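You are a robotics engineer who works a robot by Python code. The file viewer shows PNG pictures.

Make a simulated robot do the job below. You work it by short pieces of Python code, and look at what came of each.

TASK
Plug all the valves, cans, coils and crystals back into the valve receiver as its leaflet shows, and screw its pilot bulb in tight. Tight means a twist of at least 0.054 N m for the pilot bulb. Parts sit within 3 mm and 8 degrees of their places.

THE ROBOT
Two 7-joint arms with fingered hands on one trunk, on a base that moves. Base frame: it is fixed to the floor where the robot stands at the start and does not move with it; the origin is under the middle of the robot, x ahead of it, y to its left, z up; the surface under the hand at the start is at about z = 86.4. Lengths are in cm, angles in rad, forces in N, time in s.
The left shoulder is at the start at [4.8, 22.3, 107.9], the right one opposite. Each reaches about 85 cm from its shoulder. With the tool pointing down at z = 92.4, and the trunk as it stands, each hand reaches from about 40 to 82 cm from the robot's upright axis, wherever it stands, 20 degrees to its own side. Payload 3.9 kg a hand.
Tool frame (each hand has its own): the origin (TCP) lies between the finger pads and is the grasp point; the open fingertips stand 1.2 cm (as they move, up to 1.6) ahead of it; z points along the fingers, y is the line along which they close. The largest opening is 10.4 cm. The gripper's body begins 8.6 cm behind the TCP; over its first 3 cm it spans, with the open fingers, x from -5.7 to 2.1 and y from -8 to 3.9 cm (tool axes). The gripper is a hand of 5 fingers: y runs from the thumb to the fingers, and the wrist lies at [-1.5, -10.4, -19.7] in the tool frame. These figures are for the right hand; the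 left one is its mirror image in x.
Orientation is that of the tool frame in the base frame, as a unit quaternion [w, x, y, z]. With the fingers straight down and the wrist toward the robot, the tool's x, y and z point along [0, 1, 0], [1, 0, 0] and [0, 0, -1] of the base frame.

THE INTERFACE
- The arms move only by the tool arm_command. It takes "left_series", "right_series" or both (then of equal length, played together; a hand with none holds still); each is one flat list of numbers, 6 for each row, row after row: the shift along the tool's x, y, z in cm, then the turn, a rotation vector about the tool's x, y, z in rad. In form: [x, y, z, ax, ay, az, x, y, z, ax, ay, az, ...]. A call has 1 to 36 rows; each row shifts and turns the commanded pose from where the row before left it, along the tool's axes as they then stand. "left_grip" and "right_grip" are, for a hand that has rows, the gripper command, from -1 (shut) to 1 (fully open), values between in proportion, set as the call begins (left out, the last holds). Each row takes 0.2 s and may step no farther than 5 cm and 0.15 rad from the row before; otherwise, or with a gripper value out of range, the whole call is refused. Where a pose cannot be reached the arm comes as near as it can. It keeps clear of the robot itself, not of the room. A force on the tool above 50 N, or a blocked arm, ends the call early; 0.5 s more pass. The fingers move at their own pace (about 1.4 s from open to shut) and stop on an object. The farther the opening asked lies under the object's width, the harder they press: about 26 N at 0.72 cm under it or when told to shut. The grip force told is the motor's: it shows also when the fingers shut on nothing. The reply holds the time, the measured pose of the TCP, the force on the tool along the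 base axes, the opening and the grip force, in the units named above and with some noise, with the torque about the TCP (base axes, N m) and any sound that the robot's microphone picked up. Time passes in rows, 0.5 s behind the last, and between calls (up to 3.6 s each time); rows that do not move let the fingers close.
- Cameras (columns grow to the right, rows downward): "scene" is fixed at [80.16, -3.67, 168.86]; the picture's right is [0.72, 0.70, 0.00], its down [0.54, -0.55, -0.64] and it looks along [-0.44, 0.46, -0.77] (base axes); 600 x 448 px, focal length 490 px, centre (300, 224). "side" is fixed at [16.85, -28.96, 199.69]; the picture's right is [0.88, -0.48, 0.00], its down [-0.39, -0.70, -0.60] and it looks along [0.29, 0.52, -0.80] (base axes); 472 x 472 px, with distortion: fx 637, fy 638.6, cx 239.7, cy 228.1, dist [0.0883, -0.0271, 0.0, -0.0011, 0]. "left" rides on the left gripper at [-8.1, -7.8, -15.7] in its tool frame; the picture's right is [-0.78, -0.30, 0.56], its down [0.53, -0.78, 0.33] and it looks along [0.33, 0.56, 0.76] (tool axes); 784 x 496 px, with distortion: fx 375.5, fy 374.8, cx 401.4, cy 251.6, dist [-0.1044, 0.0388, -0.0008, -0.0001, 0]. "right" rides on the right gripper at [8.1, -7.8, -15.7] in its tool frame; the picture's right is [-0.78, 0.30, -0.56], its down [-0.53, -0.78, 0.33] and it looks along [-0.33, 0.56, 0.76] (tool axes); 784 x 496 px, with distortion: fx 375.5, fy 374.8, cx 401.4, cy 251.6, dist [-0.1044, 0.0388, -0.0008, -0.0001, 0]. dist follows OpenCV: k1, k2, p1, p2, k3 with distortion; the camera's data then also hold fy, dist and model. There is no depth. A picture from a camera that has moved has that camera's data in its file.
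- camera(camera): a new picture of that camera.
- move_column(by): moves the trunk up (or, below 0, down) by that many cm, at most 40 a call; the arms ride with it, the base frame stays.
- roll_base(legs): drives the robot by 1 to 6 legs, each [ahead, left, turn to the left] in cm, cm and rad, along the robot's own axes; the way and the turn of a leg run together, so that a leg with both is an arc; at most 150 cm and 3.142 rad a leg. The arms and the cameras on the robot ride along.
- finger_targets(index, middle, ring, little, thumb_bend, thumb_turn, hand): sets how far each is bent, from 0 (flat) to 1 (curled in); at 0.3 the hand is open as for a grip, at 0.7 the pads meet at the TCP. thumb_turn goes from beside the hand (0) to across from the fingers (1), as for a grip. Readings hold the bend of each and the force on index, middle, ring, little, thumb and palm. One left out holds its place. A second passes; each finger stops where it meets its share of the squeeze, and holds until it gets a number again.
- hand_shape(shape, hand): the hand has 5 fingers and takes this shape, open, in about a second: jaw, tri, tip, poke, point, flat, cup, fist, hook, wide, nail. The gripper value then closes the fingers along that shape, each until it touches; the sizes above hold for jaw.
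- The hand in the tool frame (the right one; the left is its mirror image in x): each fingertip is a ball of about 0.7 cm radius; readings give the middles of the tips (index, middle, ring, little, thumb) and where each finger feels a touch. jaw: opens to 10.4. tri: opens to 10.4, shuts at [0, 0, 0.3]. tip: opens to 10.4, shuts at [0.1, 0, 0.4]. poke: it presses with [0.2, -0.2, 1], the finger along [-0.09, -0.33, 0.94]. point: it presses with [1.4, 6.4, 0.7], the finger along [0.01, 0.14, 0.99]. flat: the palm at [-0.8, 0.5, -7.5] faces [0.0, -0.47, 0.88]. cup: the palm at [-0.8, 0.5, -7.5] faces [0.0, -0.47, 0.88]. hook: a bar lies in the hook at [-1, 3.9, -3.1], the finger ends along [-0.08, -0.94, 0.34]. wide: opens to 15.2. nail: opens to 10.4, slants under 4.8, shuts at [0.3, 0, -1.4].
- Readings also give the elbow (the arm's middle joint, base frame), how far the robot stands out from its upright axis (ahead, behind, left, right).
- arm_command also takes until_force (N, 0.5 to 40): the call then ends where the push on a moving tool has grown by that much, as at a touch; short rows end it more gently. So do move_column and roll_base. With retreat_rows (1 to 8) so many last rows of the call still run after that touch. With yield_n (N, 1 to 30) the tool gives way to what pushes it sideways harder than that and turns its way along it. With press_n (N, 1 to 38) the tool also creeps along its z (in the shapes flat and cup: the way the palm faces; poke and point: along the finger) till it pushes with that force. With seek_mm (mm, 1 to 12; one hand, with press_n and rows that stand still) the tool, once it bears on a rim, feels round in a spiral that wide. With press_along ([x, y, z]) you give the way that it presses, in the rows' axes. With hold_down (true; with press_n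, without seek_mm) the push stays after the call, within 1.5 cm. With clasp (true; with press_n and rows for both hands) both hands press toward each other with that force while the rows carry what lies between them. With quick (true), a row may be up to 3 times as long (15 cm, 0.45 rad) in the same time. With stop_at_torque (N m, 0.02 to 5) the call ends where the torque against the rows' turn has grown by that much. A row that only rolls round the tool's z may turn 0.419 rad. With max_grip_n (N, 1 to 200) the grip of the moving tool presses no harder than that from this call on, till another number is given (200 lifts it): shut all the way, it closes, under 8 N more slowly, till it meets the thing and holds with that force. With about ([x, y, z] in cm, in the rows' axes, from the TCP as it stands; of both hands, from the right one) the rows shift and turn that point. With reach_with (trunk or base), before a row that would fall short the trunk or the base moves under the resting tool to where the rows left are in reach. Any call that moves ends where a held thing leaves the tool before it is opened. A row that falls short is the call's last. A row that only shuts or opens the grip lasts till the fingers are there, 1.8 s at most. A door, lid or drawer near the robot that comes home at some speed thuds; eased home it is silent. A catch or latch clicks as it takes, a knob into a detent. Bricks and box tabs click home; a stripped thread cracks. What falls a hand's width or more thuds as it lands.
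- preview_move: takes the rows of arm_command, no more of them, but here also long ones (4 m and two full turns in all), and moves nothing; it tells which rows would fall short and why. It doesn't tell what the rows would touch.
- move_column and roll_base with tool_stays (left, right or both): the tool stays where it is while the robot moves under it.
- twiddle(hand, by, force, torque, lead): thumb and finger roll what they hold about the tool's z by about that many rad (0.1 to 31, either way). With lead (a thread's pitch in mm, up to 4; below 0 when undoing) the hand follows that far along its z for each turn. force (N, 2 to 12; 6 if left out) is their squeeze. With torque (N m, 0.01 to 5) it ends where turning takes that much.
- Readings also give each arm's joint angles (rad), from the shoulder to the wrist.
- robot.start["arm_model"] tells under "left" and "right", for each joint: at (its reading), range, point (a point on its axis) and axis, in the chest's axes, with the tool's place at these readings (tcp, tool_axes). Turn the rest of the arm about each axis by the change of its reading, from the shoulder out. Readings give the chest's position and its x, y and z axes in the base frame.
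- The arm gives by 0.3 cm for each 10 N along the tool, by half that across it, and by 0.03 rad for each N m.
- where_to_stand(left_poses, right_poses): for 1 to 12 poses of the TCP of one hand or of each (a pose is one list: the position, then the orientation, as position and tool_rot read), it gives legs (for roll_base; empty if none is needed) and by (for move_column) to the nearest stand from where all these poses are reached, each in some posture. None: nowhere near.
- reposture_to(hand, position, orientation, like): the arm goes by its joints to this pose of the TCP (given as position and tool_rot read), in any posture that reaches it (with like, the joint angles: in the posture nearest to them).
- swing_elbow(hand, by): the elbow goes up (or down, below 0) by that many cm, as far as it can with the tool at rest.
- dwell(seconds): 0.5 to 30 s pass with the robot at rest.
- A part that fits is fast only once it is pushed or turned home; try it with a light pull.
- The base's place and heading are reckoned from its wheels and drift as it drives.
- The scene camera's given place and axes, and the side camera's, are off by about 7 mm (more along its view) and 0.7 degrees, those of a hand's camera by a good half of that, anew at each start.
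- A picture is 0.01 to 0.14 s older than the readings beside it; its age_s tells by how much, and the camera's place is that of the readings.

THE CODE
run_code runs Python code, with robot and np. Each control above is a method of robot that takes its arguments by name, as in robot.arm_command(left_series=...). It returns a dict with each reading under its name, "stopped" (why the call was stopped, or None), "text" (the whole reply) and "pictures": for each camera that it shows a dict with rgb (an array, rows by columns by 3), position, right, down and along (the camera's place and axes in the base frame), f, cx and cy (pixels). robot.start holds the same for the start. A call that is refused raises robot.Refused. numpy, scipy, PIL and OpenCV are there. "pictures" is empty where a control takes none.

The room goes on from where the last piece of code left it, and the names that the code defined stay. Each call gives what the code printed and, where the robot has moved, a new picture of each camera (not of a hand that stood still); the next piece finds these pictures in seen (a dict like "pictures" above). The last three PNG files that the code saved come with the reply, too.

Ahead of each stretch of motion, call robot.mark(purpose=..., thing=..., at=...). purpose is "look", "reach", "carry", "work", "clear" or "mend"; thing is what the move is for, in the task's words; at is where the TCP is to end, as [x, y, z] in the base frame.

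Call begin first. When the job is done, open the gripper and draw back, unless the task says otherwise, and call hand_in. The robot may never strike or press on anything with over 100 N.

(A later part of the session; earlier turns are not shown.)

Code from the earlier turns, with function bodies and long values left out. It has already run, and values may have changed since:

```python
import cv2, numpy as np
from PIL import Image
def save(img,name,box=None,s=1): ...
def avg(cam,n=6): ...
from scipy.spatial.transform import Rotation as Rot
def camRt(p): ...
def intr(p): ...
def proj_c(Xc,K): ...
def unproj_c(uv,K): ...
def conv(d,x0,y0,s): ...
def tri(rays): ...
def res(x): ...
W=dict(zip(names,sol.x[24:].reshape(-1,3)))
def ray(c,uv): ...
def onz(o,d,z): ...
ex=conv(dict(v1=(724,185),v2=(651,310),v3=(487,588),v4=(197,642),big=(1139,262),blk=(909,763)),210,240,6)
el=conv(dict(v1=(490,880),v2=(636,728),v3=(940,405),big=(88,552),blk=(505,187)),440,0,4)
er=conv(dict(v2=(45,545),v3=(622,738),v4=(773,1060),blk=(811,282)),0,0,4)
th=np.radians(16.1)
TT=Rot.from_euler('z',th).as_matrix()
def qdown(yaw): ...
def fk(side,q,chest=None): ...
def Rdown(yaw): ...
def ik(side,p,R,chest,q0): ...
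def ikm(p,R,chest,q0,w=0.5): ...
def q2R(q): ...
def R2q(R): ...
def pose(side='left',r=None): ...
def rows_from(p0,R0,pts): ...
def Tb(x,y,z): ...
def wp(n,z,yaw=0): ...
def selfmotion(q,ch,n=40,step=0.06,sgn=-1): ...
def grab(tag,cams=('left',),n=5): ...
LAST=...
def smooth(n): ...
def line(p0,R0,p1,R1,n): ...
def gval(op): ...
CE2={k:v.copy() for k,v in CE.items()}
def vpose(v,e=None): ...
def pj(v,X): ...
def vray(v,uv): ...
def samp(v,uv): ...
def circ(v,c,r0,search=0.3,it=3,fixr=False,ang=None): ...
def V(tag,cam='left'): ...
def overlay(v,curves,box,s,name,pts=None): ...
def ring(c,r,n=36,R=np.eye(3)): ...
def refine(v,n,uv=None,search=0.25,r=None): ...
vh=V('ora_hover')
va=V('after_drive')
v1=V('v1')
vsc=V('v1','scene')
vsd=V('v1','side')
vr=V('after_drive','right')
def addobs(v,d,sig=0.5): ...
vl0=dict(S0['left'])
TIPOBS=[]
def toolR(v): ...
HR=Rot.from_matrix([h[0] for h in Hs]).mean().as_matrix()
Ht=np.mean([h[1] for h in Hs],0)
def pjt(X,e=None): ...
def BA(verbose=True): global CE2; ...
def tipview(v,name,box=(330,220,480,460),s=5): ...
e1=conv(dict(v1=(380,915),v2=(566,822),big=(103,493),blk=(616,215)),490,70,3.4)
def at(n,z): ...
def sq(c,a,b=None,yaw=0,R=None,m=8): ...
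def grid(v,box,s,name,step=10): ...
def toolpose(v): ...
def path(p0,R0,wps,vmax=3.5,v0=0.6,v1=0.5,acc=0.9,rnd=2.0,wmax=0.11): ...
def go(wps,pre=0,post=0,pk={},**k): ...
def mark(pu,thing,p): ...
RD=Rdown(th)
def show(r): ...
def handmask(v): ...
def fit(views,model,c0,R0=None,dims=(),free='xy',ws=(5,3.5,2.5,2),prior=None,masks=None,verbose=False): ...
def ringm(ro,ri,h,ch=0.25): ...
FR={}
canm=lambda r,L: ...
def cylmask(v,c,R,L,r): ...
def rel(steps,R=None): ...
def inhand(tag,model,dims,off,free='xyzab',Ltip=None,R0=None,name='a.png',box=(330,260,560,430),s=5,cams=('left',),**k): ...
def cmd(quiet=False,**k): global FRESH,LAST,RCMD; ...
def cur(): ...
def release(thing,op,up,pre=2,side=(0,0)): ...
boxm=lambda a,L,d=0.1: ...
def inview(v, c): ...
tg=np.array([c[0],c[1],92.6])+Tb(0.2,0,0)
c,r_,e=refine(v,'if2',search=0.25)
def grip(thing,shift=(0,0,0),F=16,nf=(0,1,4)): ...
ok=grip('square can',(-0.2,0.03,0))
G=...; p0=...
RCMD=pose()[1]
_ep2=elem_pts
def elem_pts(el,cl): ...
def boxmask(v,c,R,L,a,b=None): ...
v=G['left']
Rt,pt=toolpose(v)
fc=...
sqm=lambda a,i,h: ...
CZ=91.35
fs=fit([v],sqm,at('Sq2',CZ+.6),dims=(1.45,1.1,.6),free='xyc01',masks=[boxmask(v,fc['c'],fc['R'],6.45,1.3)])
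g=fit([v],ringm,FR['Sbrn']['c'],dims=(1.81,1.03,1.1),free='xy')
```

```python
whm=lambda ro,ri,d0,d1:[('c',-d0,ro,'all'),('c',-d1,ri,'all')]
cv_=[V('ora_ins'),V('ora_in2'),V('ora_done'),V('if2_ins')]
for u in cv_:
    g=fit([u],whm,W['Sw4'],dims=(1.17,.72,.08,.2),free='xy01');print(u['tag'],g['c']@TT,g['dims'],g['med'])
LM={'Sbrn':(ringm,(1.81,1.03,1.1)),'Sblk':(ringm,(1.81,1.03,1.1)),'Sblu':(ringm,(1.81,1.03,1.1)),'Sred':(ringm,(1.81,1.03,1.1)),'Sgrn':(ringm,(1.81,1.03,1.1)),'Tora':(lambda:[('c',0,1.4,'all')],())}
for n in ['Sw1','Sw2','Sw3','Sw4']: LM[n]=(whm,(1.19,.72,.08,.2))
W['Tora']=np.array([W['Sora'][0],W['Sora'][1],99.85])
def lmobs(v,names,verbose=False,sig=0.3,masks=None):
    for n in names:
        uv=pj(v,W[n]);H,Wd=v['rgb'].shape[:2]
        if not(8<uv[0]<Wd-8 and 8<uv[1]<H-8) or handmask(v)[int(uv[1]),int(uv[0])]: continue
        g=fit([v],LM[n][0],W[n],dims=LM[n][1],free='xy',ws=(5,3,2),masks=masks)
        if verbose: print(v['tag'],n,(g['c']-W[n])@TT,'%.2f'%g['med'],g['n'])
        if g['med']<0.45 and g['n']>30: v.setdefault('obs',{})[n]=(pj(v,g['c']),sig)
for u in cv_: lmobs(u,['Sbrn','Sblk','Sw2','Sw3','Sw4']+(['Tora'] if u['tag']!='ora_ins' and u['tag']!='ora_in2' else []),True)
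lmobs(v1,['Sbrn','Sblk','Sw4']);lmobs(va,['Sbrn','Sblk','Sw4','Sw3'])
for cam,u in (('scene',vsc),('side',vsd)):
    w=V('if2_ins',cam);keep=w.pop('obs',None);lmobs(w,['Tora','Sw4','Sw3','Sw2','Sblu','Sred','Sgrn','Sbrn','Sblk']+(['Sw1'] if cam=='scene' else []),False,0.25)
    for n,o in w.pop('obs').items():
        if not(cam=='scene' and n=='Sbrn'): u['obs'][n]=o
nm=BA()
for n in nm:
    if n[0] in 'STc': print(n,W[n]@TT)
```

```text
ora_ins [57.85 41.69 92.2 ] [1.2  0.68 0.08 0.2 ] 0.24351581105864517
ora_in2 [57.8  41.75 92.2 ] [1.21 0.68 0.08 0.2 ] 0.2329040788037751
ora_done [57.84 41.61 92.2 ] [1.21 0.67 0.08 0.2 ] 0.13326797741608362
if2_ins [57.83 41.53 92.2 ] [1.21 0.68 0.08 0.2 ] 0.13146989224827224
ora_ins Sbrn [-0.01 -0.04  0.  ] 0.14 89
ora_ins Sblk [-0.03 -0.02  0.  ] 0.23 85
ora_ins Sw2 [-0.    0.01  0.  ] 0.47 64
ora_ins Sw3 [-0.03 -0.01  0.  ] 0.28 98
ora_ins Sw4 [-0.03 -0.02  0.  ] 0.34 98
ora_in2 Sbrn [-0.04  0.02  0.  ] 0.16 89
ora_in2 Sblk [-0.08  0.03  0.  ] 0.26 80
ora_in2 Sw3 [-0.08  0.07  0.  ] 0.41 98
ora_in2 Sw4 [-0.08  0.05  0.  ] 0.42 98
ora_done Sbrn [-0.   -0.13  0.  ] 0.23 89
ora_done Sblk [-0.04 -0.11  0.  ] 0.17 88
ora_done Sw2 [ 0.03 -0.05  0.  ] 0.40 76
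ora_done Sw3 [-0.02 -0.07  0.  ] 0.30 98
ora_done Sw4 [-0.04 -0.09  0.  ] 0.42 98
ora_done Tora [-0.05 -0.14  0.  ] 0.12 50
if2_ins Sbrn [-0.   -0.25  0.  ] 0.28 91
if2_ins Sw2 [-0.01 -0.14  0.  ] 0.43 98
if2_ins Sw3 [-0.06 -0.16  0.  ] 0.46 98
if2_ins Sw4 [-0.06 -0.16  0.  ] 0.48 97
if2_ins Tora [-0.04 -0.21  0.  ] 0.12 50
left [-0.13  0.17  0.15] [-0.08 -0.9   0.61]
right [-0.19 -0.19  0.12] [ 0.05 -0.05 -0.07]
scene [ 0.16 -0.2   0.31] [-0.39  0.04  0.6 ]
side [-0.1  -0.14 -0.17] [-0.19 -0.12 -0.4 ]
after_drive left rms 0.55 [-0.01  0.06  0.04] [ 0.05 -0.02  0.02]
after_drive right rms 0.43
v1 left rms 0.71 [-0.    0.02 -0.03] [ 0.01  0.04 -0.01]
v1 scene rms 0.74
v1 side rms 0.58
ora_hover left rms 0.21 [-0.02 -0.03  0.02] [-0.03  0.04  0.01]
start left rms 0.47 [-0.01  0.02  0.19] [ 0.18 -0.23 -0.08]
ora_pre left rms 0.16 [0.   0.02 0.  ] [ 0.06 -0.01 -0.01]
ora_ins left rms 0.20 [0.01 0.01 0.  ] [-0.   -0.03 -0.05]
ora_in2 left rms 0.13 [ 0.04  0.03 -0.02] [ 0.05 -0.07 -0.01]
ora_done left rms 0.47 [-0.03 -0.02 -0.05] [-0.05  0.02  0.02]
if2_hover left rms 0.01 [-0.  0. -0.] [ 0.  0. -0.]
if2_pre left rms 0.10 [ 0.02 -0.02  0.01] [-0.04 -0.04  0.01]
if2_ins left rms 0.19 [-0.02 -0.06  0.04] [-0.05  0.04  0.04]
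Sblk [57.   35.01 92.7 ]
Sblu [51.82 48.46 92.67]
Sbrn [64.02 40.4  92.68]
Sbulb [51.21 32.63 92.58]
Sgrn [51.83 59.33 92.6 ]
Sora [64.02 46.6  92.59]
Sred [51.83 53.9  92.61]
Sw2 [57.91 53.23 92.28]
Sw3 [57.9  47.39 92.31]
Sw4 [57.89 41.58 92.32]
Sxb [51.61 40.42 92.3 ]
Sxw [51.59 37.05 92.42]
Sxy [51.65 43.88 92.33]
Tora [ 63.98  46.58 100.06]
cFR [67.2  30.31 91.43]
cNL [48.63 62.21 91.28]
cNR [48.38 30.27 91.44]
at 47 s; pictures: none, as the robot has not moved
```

```python
e_old=np.r_[np.radians([-0.06,0.06,0.18]),[-0.04,-0.79,0.6]]
TIPOBS[:]=[(np.array(X),pjt(X,e_old)+[0.3,0],0.8) for X in ([0,0,.3],[-.9,3.5,.4],[0,-3.5,.3])]
LM.update({n:(whm,(1.205,.68,.08,.2)) for n in ['Sw1','Sw2','Sw3','Sw4']})
for u in cv_: lmobs(u,['Sw2','Sw3','Sw4'])
nm=BA(False);print(np.degrees(CE2['left'][:3]),CE2['left'][3:])
for n in nm: print(n,W[n]@TT,end='; ')
print()
def toolpose(v):
    R,t=camRt(v)
    if 'de' in v:
        R2,t2=vpose(v);e=CE2['left'];R=R2@Rot.from_rotvec(e[:3]).as_matrix().T;t=t2-R@e[3:]
    Rt=R@HR.T;return Rt,t-Rt@Ht
CZ=91.42
v=V('if2_ins');Rt,pt=toolpose(v);print(pt@TT)
fc=fit([v],boxm,pt+Tb(-.08,0,1.55),dims=(1.35,6.4,0.1),free='xyabc01',prior={'0':.1,'1':.2})
tip=fc['c']-7.3*fc['R'][:,2];print((fc['c']-pt)@TT,np.degrees(fc['x'][3:6]),fc['dims'],fc['med'],tip@TT)
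fs=fit([v],sqm,at('Sq2',CZ+.6),dims=(1.45,1.05,.6),free='xyc01',masks=[boxmask(v,fc['c'],fc['R'],6.45,1.35)]);print(fs['c']@TT,np.degrees(fs['x'][5]),fs['dims'],fs['med'])
for n in ('Sq1','Sq2'):
    g=fit([vsc,V('v1','side')],sqm,at(n,CZ+.6),dims=(1.45,1.05,.6),free='xyzc');print(n,g['c']@TT,np.degrees(g['x'][5]),g['dims'],g['med']);W[n]=g['c']
cu=[sq(fc['c'],1.35,R=fc['R']),sq(fc['c']-6.4*fc['R'][:,2],1.35,R=fc['R']),sq(tip,1.0,R=fc['R'],m=4)]
overlay(G['scene'],cu,(405,135,455,200),12,'b.png');overlay(G['side'],cu,(125,115,175,175),12,'c.png')
```

```text
[-0.13  0.16  0.15] [-0.09 -0.82  0.6 ]
Sblk [56.93 35.06 92.7 ]; Sblu [51.75 48.52 92.66]; Sbrn [63.95 40.45 92.67]; Sbulb [51.14 32.68 92.57]; Sgrn [51.76 59.39 92.59]; Sora [63.95 46.65 92.58]; Sred [51.77 53.96 92.59]; Sw2 [57.84 53.29 92.26]; Sw3 [57.83 47.46 92.29]; Sw4 [57.83 41.65 92.3 ]; Sxb [51.54 40.48 92.28]; Sxw [51.52 37.11 92.4 ]; Sxy [51.58 43.94 92.31]; Tora [ 63.91  46.63 100.05]; bFL [71.86 25.71 87.35]; bFR [71.92 -1.25 87.37]; bNL [46.21 25.73 87.27]; blu [62.31 22.62 92.83]; bulb [49.44 12.32 88.92]; cFR [67.14 30.36 91.42]; cNL [48.57 62.27 91.26]; cNR [48.31 30.32 91.43]; grn [62.29 12.24 92.85]; if1 [68.71 17.44 94.12]; if2 [68.7   1.84 94.1 ]; ora [68.68 12.22 94.74]; red [55.87  1.84 92.86]; shA [60.42 17.43 93.69]; shB [55.76 11.35 93.69]; shC [61.36  6.85 93.69]; shD [62.28  1.83 93.69]; xb [49.46  7.11 90.36]; xw [49.46 22.69 90.2 ]; xy [49.47 17.47 90.38]; 
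[ 63.85  53.08 100.08]
[-0.08  0.05  1.55] [-1.24 -0.01 -3.15] [1.36 6.26 0.1 ] 0.13300559311224602 [63.77 52.98 94.33]
[64.03 52.95 92.02] -0.035272253527574425 [1.46 1.03 0.6 ] 0.038699303306184804
Sq1 [63.97 58.81 91.98] 0.16589619510373763 [1.45 1.05 0.6 ] 0.10483664026261966
Sq2 [63.99 52.97 92.01] -0.0022582209641570867 [1.45 1.05 0.6 ] 0.11599164903381355
at 47 s; pictures: b.png, c.png
```

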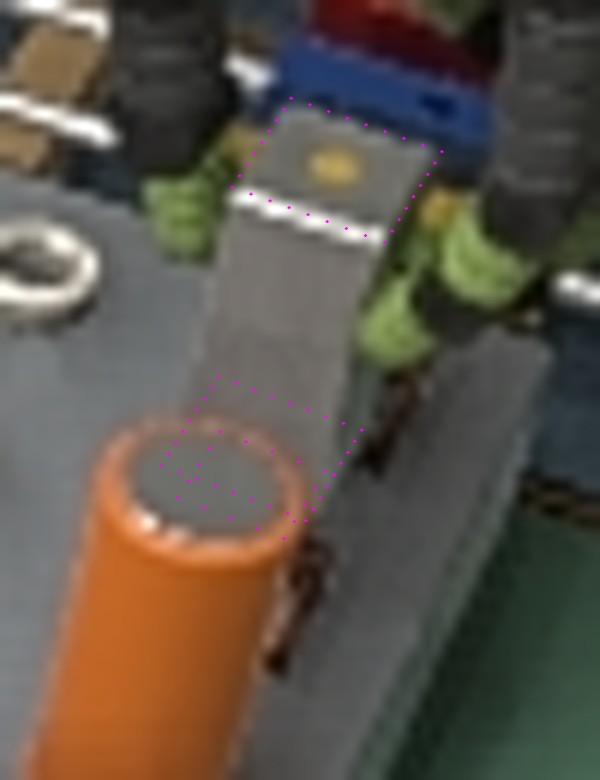

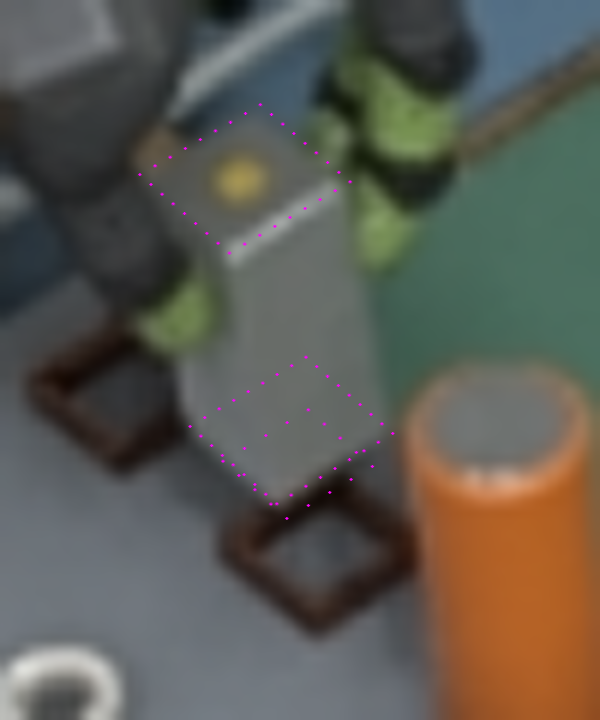

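```python
def insert(thing,tip,tgt,rot_deg,pt,depth,over=0.9,F=8,step=0.25,gap=0.45,**k):
    """tip: peg end now; tgt: centre of the socket's mouth; rot_deg: correction about bench axes; pt: TCP now"""
    w=np.radians(rot_deg);Rw=Rot.from_rotvec(TT@w).as_matrix();tip2=pt+Rw@(tip-pt)
    d=(tgt-tip2)@TT;h=-d[2]-gap;n=max(2,int(np.ceil(h/0.7)));steps=[]
    fr=np.r_[[.6,.4],np.zeros(n-2)]
    for i in range(n): steps.append((d[0]*fr[i],d[1]*fr[i],-max(h,0)/n,*(w*fr[i])))
    m=int(np.ceil((gap+min(h,0)+depth+over)/step));steps+=[(0,0,-step)]*m
    print('shift',d,'seat TCP z about %.2f'%(pt[2]+d[2]-depth))
    mark('carry',thing,pt+Tb(d[0],d[1],d[2]-depth))
    return cmd(left_series=rel(steps),until_force=F,**k)
r=insert('square can',fc['c']-6.95*fc['R'][:,2],Tb(64.01,52.96,92.02),(1.0,0,3.1),pt,0.6)
f=inhand('if2_in',boxm,(1.36,6.26,0.1),(-.08,.05,1.55),free='xyabc',cams=('left','scene','side'))
```

```text
shift [ 0.24 -0.11 -2.66] seat TCP z about 96.82
t 49.5 stopped stopped in row 10 (left hand): the force on the tool changed by as much as was asked; the commanded pose now lies on the row's line, as far along as the tool got T [64.07 52.86 97.29] tilt [ 1.03 -0.23  3.02] F [-0.18 -1.72  2.  ] M [ 0.01 -0.01 -0.03] gap 2.22 grip 15.9 [9.1, 6.8, 0.0, 0.0, 16.2, 0.1]
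   tips [-0.91, 1.82, 0.38] [0.94, 1.8, 0.24] [0.03, -1.84, 0.33] q [1.283, 1.079, -1.091, 1.171, 1.215, -1.054, 0.208]
    ['heard: snap', "stopped in row 10 (left hand): the force on the tool changed by as much as was asked; the commanded pose now lies on the row's line, as far along as the tool got"]
    {'left_touch': [[-0.94, 1.31, 0.41], [0.93, 1.41, 0.33], None, None, [0.08, -1.37, 0.29]], 'heard': 'snap', 'stopped in row 10 (left hand)': "the force on the tool changed by as much as was asked; the commanded pose now lies on the row's line, as far along as the tool got"}
if2_in top [64.05 53.07 98.92] rel tool [-0.04  0.02  1.55] tilt [-1.26  0.89  1.64] med 0.13 n 70
at 49 s; pictures: scene, left, side, a.png
```

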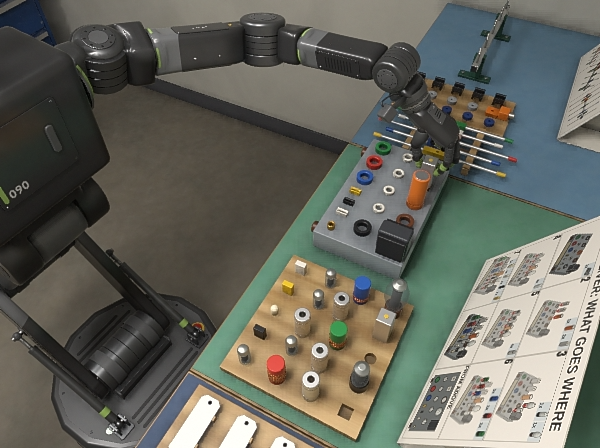

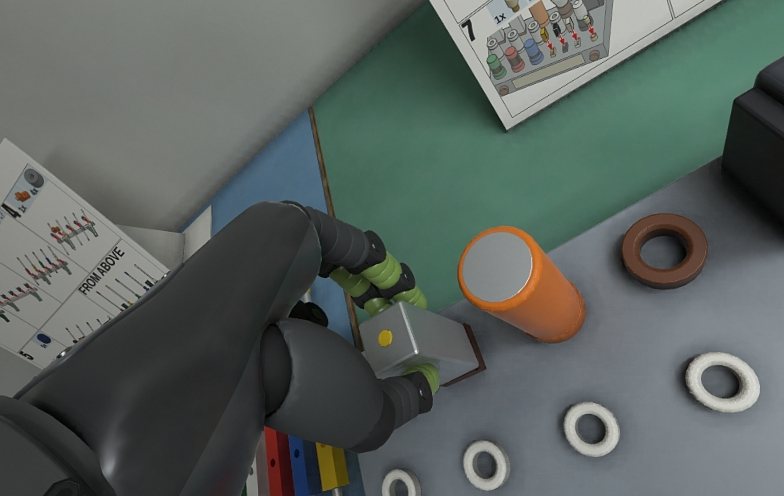

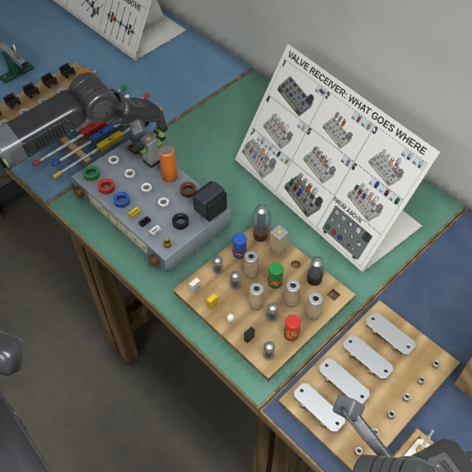

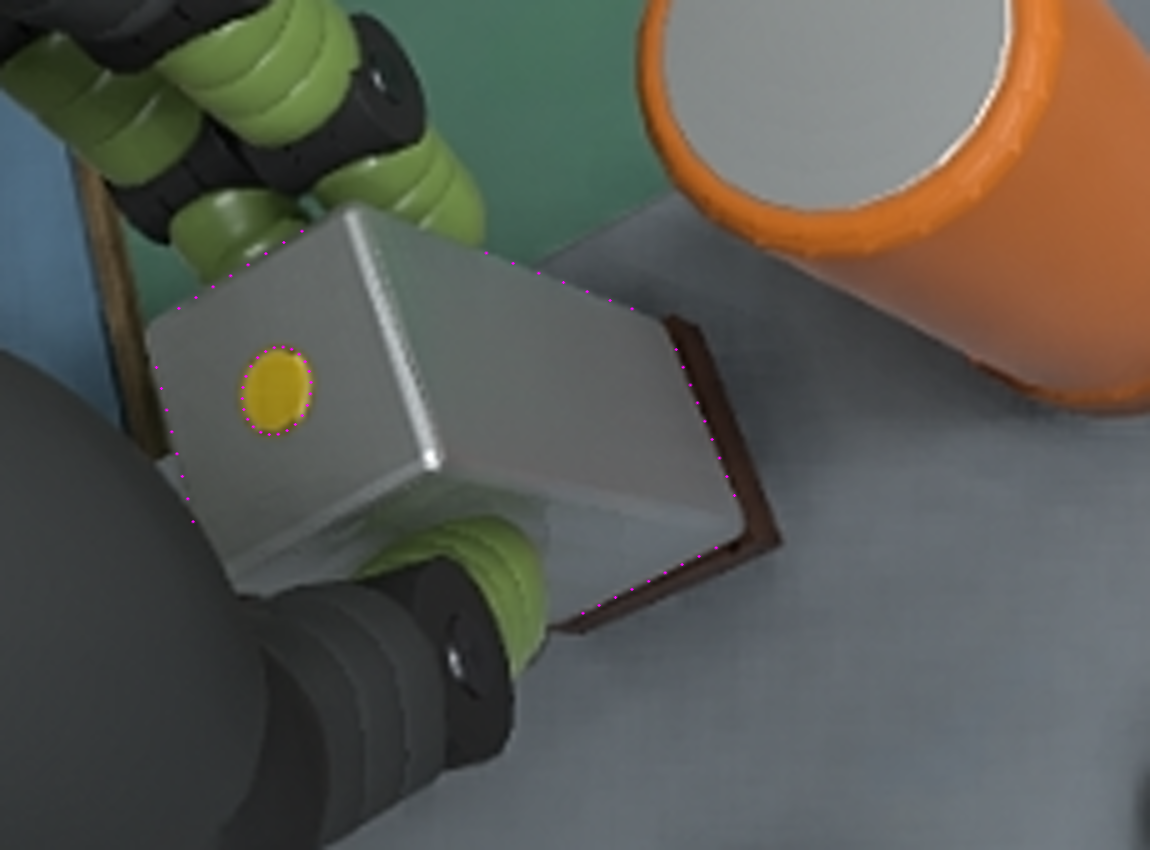

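```python
def pull(thing,want=3.0,k=13.):
    p0,_=cur();f0=np.mean([LAST['left_wrist_force'][2],LAST.get('left_mean force',LAST['left_wrist_force'])[2]])
    up=(want+f0)/k;mark('work',thing,p0)
    r=cmd(left_series=rel([(0,0,up/2)]*2+[(0,0,0)]*3));fz=r['left_mean force'][2];dz=cur()[0][2]-p0[2]
    print('   pull: asked %.2f cm, rose %.2f cm, Fz %.1f'%(up,dz,fz));return fz,dz
fz,dz=pull('square can')
if fz<-1.8:
    release('square can',4.6,5.5);G=grab('if2_done',('left','scene','side'))
    save(G['left']['rgb'],'a.png',(380,230,700,450),4.5);save(G['side']['rgb'],'b.png',(120,125,190,190),12)
```

```text
t 50.6 stopped None T [64.09 52.87 97.33] tilt [ 0.8  -0.11  2.96] F [ 0.25 -3.82 -1.8 ] M [-0.05 -0.01 -0.03] gap 2.21 grip 15.9 [8.5, 6.2, 0.0, 0.0, 15.3, 0.0]
   tips [-0.91, 1.82, 0.38] [0.94, 1.8, 0.24] [-0.01, -1.96, 0.24] q [1.285, 1.077, -1.089, 1.171, 1.215, -1.059, 0.206]
    {'left_mean force': [0.19, -2.62, -1.98], 'left_touch': [[-0.91, 1.27, 0.37], [0.95, 1.36, 0.33], None, None, [0.03, -1.44, 0.25]]}
   pull: asked 0.38 cm, rose 0.00 cm, Fz -2.0
t 53.3 stopped None T [ 64.28  52.99 103.02] tilt [ 1.1  -0.32  3.02] F [-0.38  0.11  0.2 ] M [-0.01  0.03 -0.01] gap 4.49 grip 0.0 [0.1, 0.0, 0.0, 0.1, 0.1, 0.1]
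   tips [-0.97, 3.02, 0.5] [0.9, 2.95, 0.39] [0.0, -3.15, 0.26] q [1.389, 1.063, -1.052, 1.157, 1.208, -1.189, 0.178]
   rows 6 err [0.08 0.14 0.17]
at 53 s; pictures: scene, left, side, a.png, b.png
```

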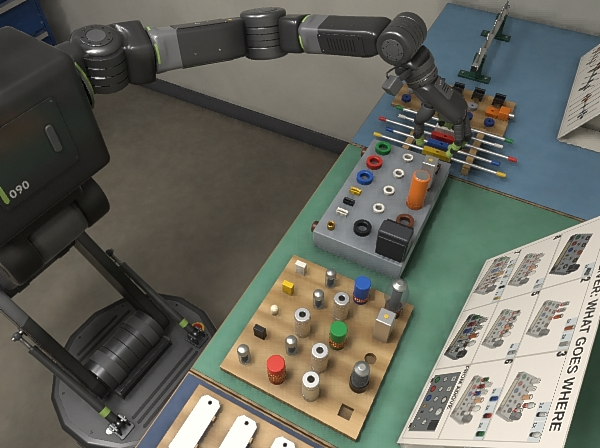

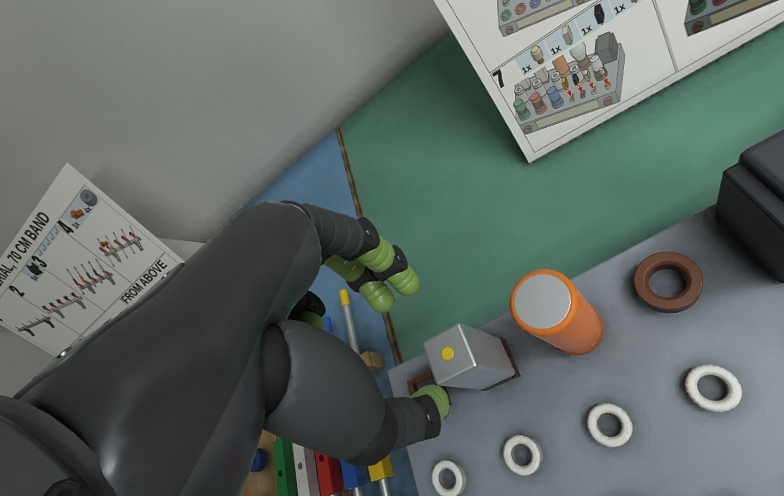

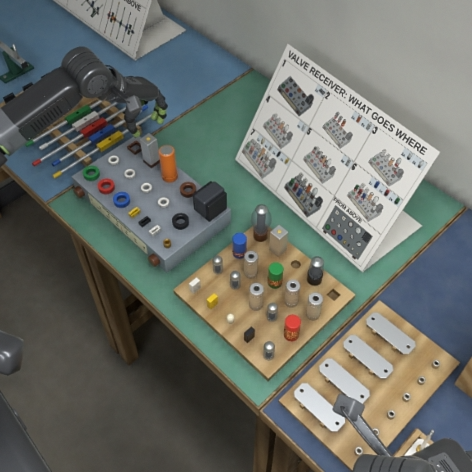

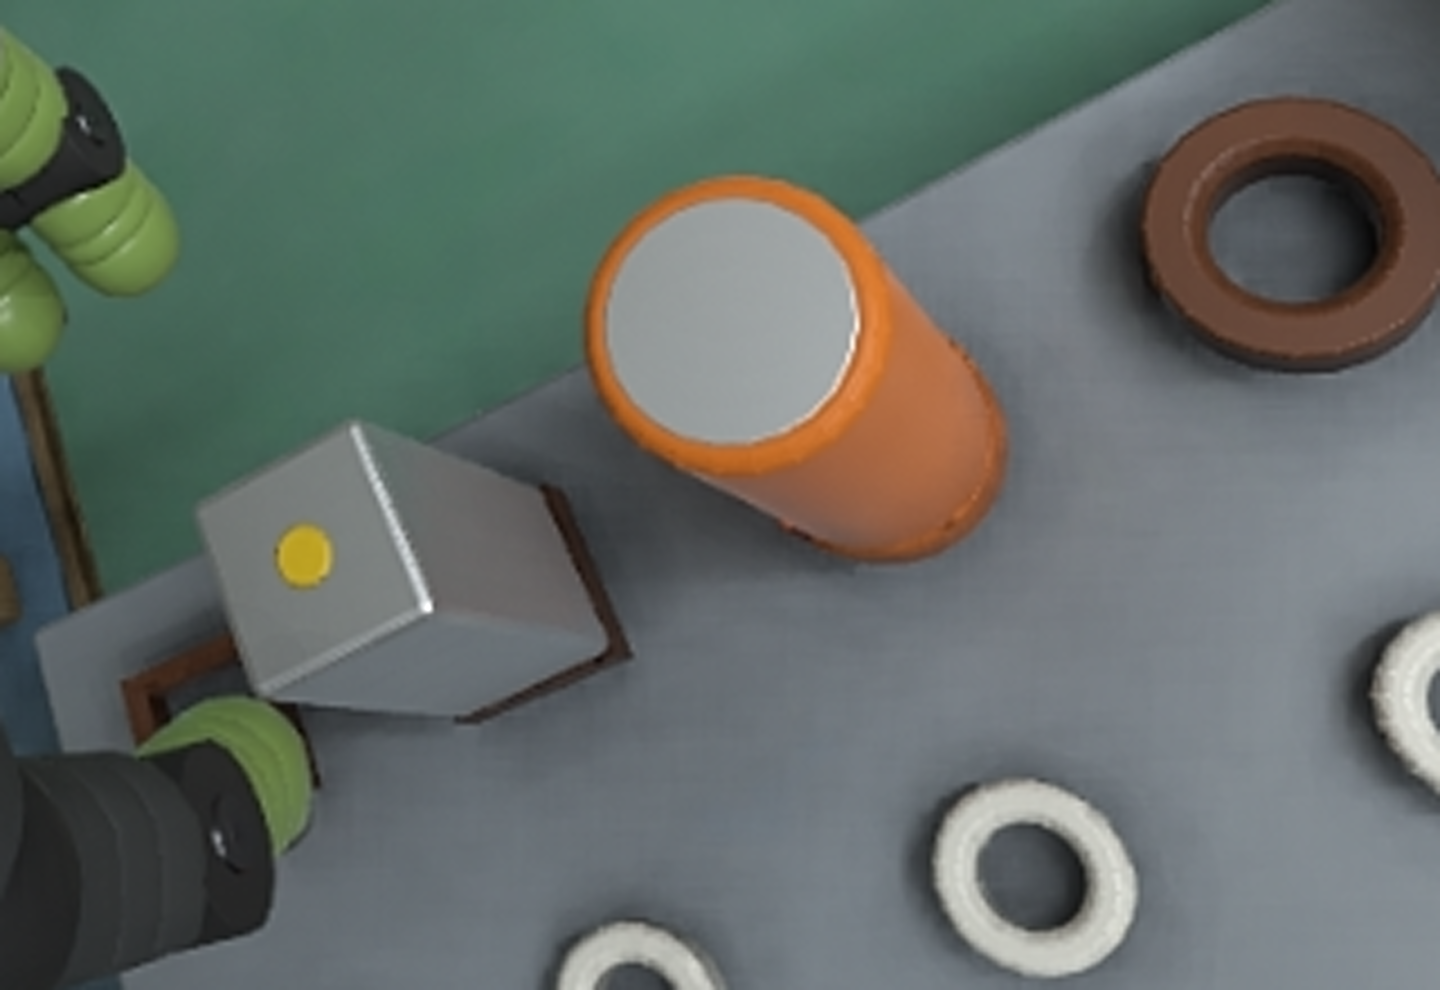

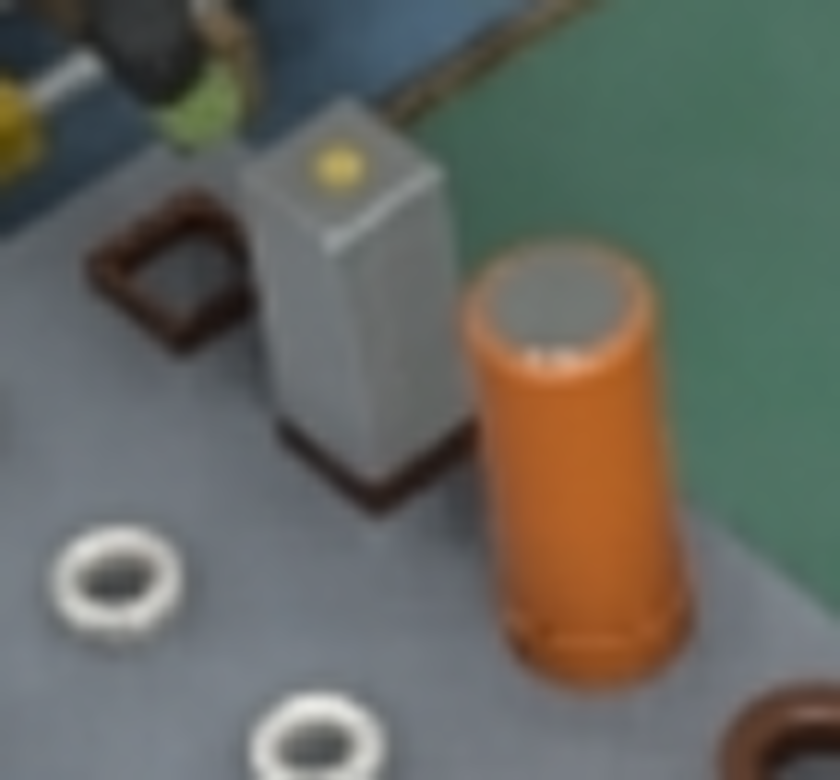

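```python
vi=V('ora_ins');Rt,pt=toolpose(vi)
L=conv(dict(iPIP=(228,245),iDIP=(340,350),tIP=(375,745),tMCP=(215,800),mDIP=(215,390)),300,180,3.4)
Sc=conv(dict(tIP=(475,365),tMCP=(470,270),iPIP=(695,415),iDIP=(650,485),mPIP=(770,390),mDIP=(705,480)),340,110,7)
Sd=conv(dict(tIP=(310,430),iPIP=(490,305),iDIP=(478,380)),110,90,7)
for n in Sc:
    rs=[vray(u,d[n]) for u,d in((vi,L),(V('ora_ins','scene'),Sc),(V('ora_ins','side'),Sd)) if n in d]
    if len(rs)>1: print(n,Rt.T@(tri(rs)-pt))
    else:
        o,d=rs[0];o=Rt.T@(o-pt);d=Rt.T@d;print(n,o+d*(0.6-o[0])/d[0])
# leftover parts: re-measure with the present calibration
for n in ex:
    rs=[vray(vsc,ex[n])]+([vray(vl0,el[n])] if n in el else [])+([vray(v1,e1[n])] if n in e1 else [])+([vray(vr,er[n]+np.array([-2.3,-0.3]))] if n in er and n in('v3','v4') else [])
    if n=='blk': rs.append(vray(vh,conv(dict(a=(513,795)),340,0,2.5)['a']))
    W[n]=tri(rs);print(n,W[n]@TT)
prof=[(87.5,1.6),(89.8,1.6),(91,1.7),(92,2.0),(93,2.15),(94,2.1),(95,1.8),(96,1.35),(97.25,.55)]
cu=[ring(at('big',z),r_,28) for z,r_ in prof]
a=overlay(va,cu,(445,125,520,205),8,None);b=overlay(vsc,cu,(370,265,425,325),11,None);c_=overlay(vsd,cu,(240,195,285,250),12,None)
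def hstack(ims,name):
    H=max(i.shape[0] for i in ims);Image.fromarray(np.concatenate([np.pad(i,((0,H-i.shape[0]),(0,4),(0,0))) for i in ims],1)).save(name)
hstack([a,b,c_],'a.png')
tc=conv(dict(a=(1028,30),b=(1295,315),c=(985,85),d=(1210,355)),300,180,3.4)
print('transformer',[onz(*vray(vi,tc[k]),z)@TT for k in 'ab' for z in (96.5,97)])
save(V('if2_done','scene')['rgb'],'b.png',(360,205,430,275),12)
```

```text
tIP [-0.4  -3.11 -2.  ]
tMCP [-0.44 -3.77 -5.26]
iPIP [-1.51  3.18 -3.66]
iDIP [-1.25  2.59 -0.69]
mPIP [ 0.6   4.72 -3.69]
mDIP [1.53 3.81 0.61]
v1 [55.83 22.59 92.36]
v2 [55.8  17.47 92.31]
v3 [55.78  7.08 92.28]
v4 [49.39  1.91 92.26]
big [68.75 22.58 97.29]
blk [68.67  6.98 94.62]
transformer [array([67.04, 34.76, 96.5 ]), array([66.78, 34.86, 97.  ]), array([61.4, 34.5, 96.5]), array([61.28, 34.6 , 97.  ])]
at 53 s; pictures: a.png, b.png
```

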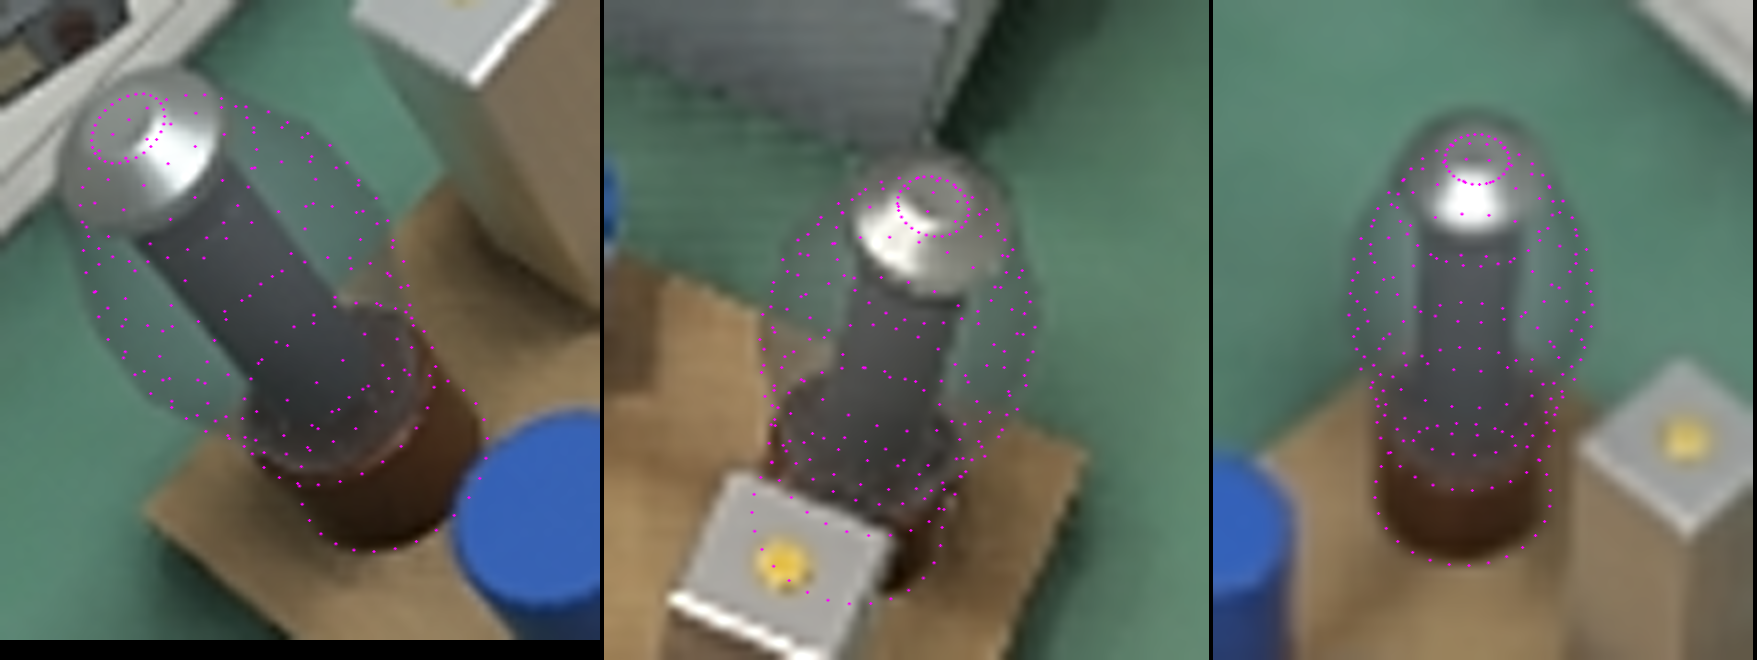

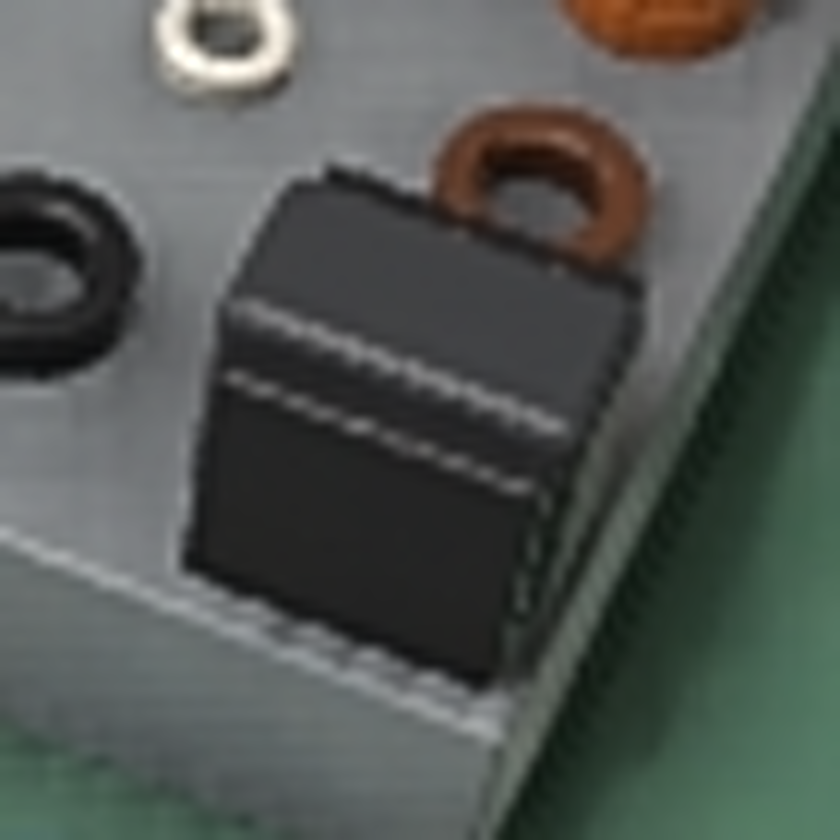

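```python
PROF=dict(big=[(0,.55),(-.6,1.35),(-1.3,1.45),(-2.3,1.85),(-3.3,2.1),(-4.3,2.17),(-5.3,2.0),(-6.3,1.7),(-7.5,1.65),(-9.9,1.65)],
 blk=[(0,.6),(-.7,1.42),(-4.5,1.45),(-4.6,1.62),(-7.3,1.62)],ora=[(0,1.7),(-7.4,1.7)],coil=[(0,1.5),(-2.5,1.5),(-2.6,1.58),(-5.5,1.58)],sh=[(0,1.4),(-6.3,1.4)],sv=[(0,.4),(-.5,1.0),(-4.9,1.0)],bulb=[(0,.4),(-.4,.85),(-2.4,.85)])
OB={}
def setob(n,kind,top): OB[n]=(kind,np.array(top)@TT)
for n in ['big','blk']: setob(n,n,W[n])
for n in ['grn','blu','red']: setob(n,'coil',W[n])
for n in ['shA','shB','shC','shD']: setob(n,'sh',W[n])
for n in ['v1','v2','v3','v4']: setob(n,'sv',W[n])
setob('bulb','bulb',W['bulb']+[0,0,.85]);setob('ora','ora',W['Tora'])
setob('if1',(1.35,1.35,6.8),W['if1']);setob('if2',(1.35,1.35,7.5),Tb(64.0,52.97,98.9))
for n in ['xw','xy','xb']: setob(n,(1.0,.5,3),W[n])
setob('trafo',(3.0,2.4,5.5),Tb(64.1,33.5,96.8));setob('chassis',(9.5,16,5),Tb(57.8,46.3,91.45));setob('board',(13,13.5,1),Tb(59.05,12.2,87.35))
def sdist(P,ob):
    kind,top=ob;Q=P-top
    if isinstance(kind,tuple):
        q=np.abs(Q+[0,0,kind[2]/2])-[kind[0],kind[1],kind[2]/2];return np.linalg.norm(np.maximum(q,0),axis=1)+np.minimum(q.max(1),0)
    pr=np.array([(0,0)]+PROF[kind],float);X=np.stack([Q[:,2],np.linalg.norm(Q[:,:2],axis=1)],1);d=np.full(len(P),1e9)
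    for a,b in zip(pr[:-1],pr[1:]):
        t=np.clip((X-a)@(b-a)/((b-a)@(b-a)),0,1);d=np.minimum(d,np.linalg.norm(X-a-t[:,None]*(b-a),axis=1))
    ins=(X[:,0]<0)&(X[:,0]>pr[-1,0])&(X[:,1]<np.interp(-X[:,0],-pr[1:,0],pr[1:,1]));return np.where(ins,-d,d)
def handsph(gap,shape='tri'):
    y=gap/2+.75;I=lambda v:np.interp(y,[1.0,2.0,3.55,5.95],v);S=[]
    def ch(nm,*pts):
        for (a,ra),(b,rb) in zip(pts[:-1],pts[1:]):
            for s in np.linspace(0,1,6): S.append((*(np.array(a)*(1-s)+np.array(b)*s),ra*(1-s)+rb*s,nm))
    ch('thumb',((0,-y,.35),.75),((-.15,-I([2.6,3.3,4.27,5.21]),-I([1.0,1.2,1.12,1.5])),.92),((-.5,-I([3.5,3.8,4.15,4.4]),-4.9),1.15),((-.7,-3.5,-7),1.55),((-.9,-2.85,-9.2),1.4))
    xi=-.9 if shape=='tri' else -.2
    ch('index',((xi,y,.4),.7),((xi-.35,I([2.0,2.85,4.2,5.5]),-.8),.8),((xi/2-1,I([2.8,3.4,4.4,4.7]),-3.5),.9),((-1.45,3.1,-7.6),1.0))
    if shape=='tri': ch('middle',((.9,y,.3),.7),((.8,I([2.4,3.3,4.8,6.4]),-.9),.8),((.6,I([4.1,4.75,5.7,6.5]),-3.8),.9),((.3,4,-7.8),1.0))
    else: ch('middle',((.8,-.8,-5.3),.7),((.8,-.3,-2.8),.8),((.8,2.8,-2.8),.9),((.3,4,-7.8),1.0))
    ch('ring',((2.5,-.8,-5.4),.7),((2.7,-.4,-3.1),.8),((2.7,2.6,-3.1),.88),((2.5,3.2,-7.5),1.0))
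    ch('little',((3.7,-.85,-6),.7),((4.1,-.6,-3.8),.8),((4.5,1.9,-3.7),.85),((4.6,2,-7.7),1.0))
    for x in(-1,1.7,4.4): ch('palm',((x,2,-8.2),1.4),((x,-4,-11.5),1.6),((1.5,-8,-16),3.8))
    ch('camera',((-8.1,-7.8,-16.5),2.9),((-5,-8,-19),1.5))
    return np.array([s[:4] for s in S]),[s[4] for s in S]
def clearance(p,R,gap,skip=(),shape='tri',up=0,n=4):
    S,nm_=handsph(gap,shape);out=[]
    for k,ob in OB.items():
        best=(1e9,'')
        for dz in np.linspace(0,up,1+int(up*2)):
            P=(S[:,:3]@R.T+p+[0,0,dz])@TT;d=sdist(P,ob)-S[:,3]
            if k in skip: d=np.where([x in('thumb','index') or (x=='middle' and shape=='tri') for x in nm_],9,d)
            if d.min()<best[0]: best=(round(float(d.min()),2),nm_[d.argmin()])
        out.append((best[0],k,best[1]))
    return sorted(out)[:n]
def RL(yaw=0,lean=0,pitch=0):
    """yaw left (deg); lean: wrist to the right; pitch: wrist forward"""
    return Rot.from_euler('z',th+np.radians(yaw)).as_matrix()@Rot.from_euler('x',np.radians(lean)).as_matrix()@Rot.from_euler('y',np.radians(pitch)).as_matrix()@Rdown(0)
print(RL(0,25)[:,2]@TT)
for ln in (0,15,20,25,30):
    print(ln,clearance(at('if1',92.5),RL(0,ln),4.3,skip=('if1',),up=6),clearance(at('Sq1',97.3),RL(0,ln),4.3,up=3,n=2))
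```

```text
[ 0.    0.42 -0.91]
0 [(-1.28, 'big', 'little'), (1.16, 'if1', 'ring'), (2.11, 'shA', 'thumb'), (3.32, 'grn', 'thumb')] [(3.13, 'if2', 'index'), (4.75, 'chassis', 'index')]
15 [(0.05, 'big', 'little'), (1.28, 'if1', 'ring'), (2.13, 'shA', 'thumb'), (2.96, 'grn', 'thumb')] [(2.7, 'if2', 'index'), (4.53, 'chassis', 'index')]
20 [(0.54, 'big', 'little'), (1.37, 'if1', 'ring'), (2.14, 'shA', 'thumb'), (2.81, 'grn', 'thumb')] [(2.52, 'if2', 'index'), (4.47, 'chassis', 'index')]
25 [(1.02, 'big', 'little'), (1.48, 'if1', 'ring'), (2.15, 'shA', 'thumb'), (2.61, 'grn', 'thumb')] [(2.34, 'if2', 'index'), (4.41, 'chassis', 'index')]
30 [(1.51, 'big', 'little'), (1.57, 'if1', 'ring'), (2.16, 'shA', 'thumb'), (2.4, 'grn', 'thumb')] [(2.09, 'if2', 'index'), (4.35, 'chassis', 'index')]
at 53 s; pictures: none, as the robot has not moved
```

```python
SHAPE='tri';HELD=None
def pathclear(p0,R0,pts,gap,skip=(),gap0=None):
    best={};pp,Rp=p0,R0
    for i,(p,R) in enumerate(pts):
        g=gap if gap0 is None or i>2 else max(gap,gap0)
        S,nm_=handsph(g,SHAPE)
        for s in (.34,.67,1):
            q=pp+(p-pp)*s;P=(S[:,:3]@R.T+q)@TT
            for k,ob in OB.items():
                d=sdist(P,ob)-S[:,3]
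                if k in skip: d=np.where([x in('thumb','index') or (x=='middle' and SHAPE=='tri') for x in nm_],9,d)
                if d.min()<best.get(k,(9,))[0]: best[k]=(round(float(d.min()),2),k,nm_[d.argmin()],i)
            if HELD is not None and np.linalg.norm((q-p0)[:2])>0.5:
                r_,h0,h1=HELD;zz=np.linspace(h0,h1,12);a=np.linspace(0,6.28,12)
                Q=(np.array([[r_*np.cos(b),r_*np.sin(b),z] for z in zz for b in a])+q)@TT
                for k,ob in OB.items():
                    d=sdist(Q,ob).min()
                    if d<best.get('h'+k,(9,))[0]: best['h'+k]=(round(float(d),2),k,'held',i)
        pp=p
    return sorted(best.values())[:4]
def go(wps,pre=0,post=0,pk={},skip=(),minc=0.3,dry=False,**k):
    p0,R0=cur();pts=path(p0,R0,wps,**pk)
    gap=(k['left_grip']+1)*5.2 if k.get('left_grip',-1)>-1 else LAST['left_finger_gap']
    pc=pathclear(p0,R0,pts,gap,skip,LAST['left_finger_gap']);print('clearance',pc)
    rows=[0.]*6*pre+rows_from(p0,R0,pts)+[0.]*6*post
    assert len(rows)<=216,len(rows)/6
    pv=robot.preview_move(left_series=rows)['text']
    if 'every row is in reach' not in pv: print(pv);raise RuntimeError('reach')
    if dry: return
    if pc and pc[0][0]<minc: raise RuntimeError('too close')
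    r=cmd(left_series=rows,**k);print('   rows',len(rows)//6,'err',(cur()[0]-wps[-1][0])@TT);return r
def release(thing,op,up,n,pre=2,side=(0,0),minc=0.2):
    global HELD
    HELD=None;p0,R0=cur();tg=p0+Tb(side[0],side[1],up);mark('clear',thing,tg)
    wp_=[(tg,R0)] if side==(0,0) else [(p0+Tb(0,0,up*.7),R0),(tg,R0)]
    return go(wp_,pre=pre,left_grip=gval(op),pk=dict(vmax=2.5,v0=0.5,v1=1.0),skip=(n,),minc=minc)
RCMD=pose()[1]
R25=RL(0,25);hv=at('if1',96.6)+Tb(0,-.15,0)
mark('reach','square can',at('if1',92.55))
go([(at('if1',103)+Tb(0,0,0),R25),(hv,R25)],left_grip=gval(4.5),pk=dict(vmax=4,v0=1.2,rnd=3.5))
G=grab('if1_hover',('left','scene','side'));v=G['left']
c,r_,e=refine(v,'if1',search=0.25);print((c-W['if1'])@TT,r_)
overlay(v,[ring(W['if1'],.4),sq(W['if1'],1.3)],(280,220,620,496),4,'a.png');save(G['scene']['rgb'],'b.png',(330,230,440,360),8)
```

```text
clearance [(1.7, 'if1', 'index', 13), (1.85, 'ora', 'thumb', 2), (3.1, 'big', 'middle', 13), (3.21, 'if2', 'thumb', 0)]
t 57.1 stopped None T [68.86 17.23 96.72] tilt [25.01  0.17  0.3 ] F [-0.34  0.62 -0.7 ] M [-0.02  0.01  0.01] gap 4.58 grip 0.0 [0.0, 0.1, 0.0, 0.0, 0.0, 0.1]
   tips [-0.91, 2.88, 0.41] [0.9, 2.95, 0.39] [0.0, -3.15, 0.26] q [1.461, 0.229, -1.395, 1.007, 0.632, -1.464, 0.731]
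   rows 14 err [0.13 0.02 0.1 ]
[-0.02  0.15  0.  ] 0.4082616793395379
at 57 s; pictures: scene, left, side, a.png, b.png
```

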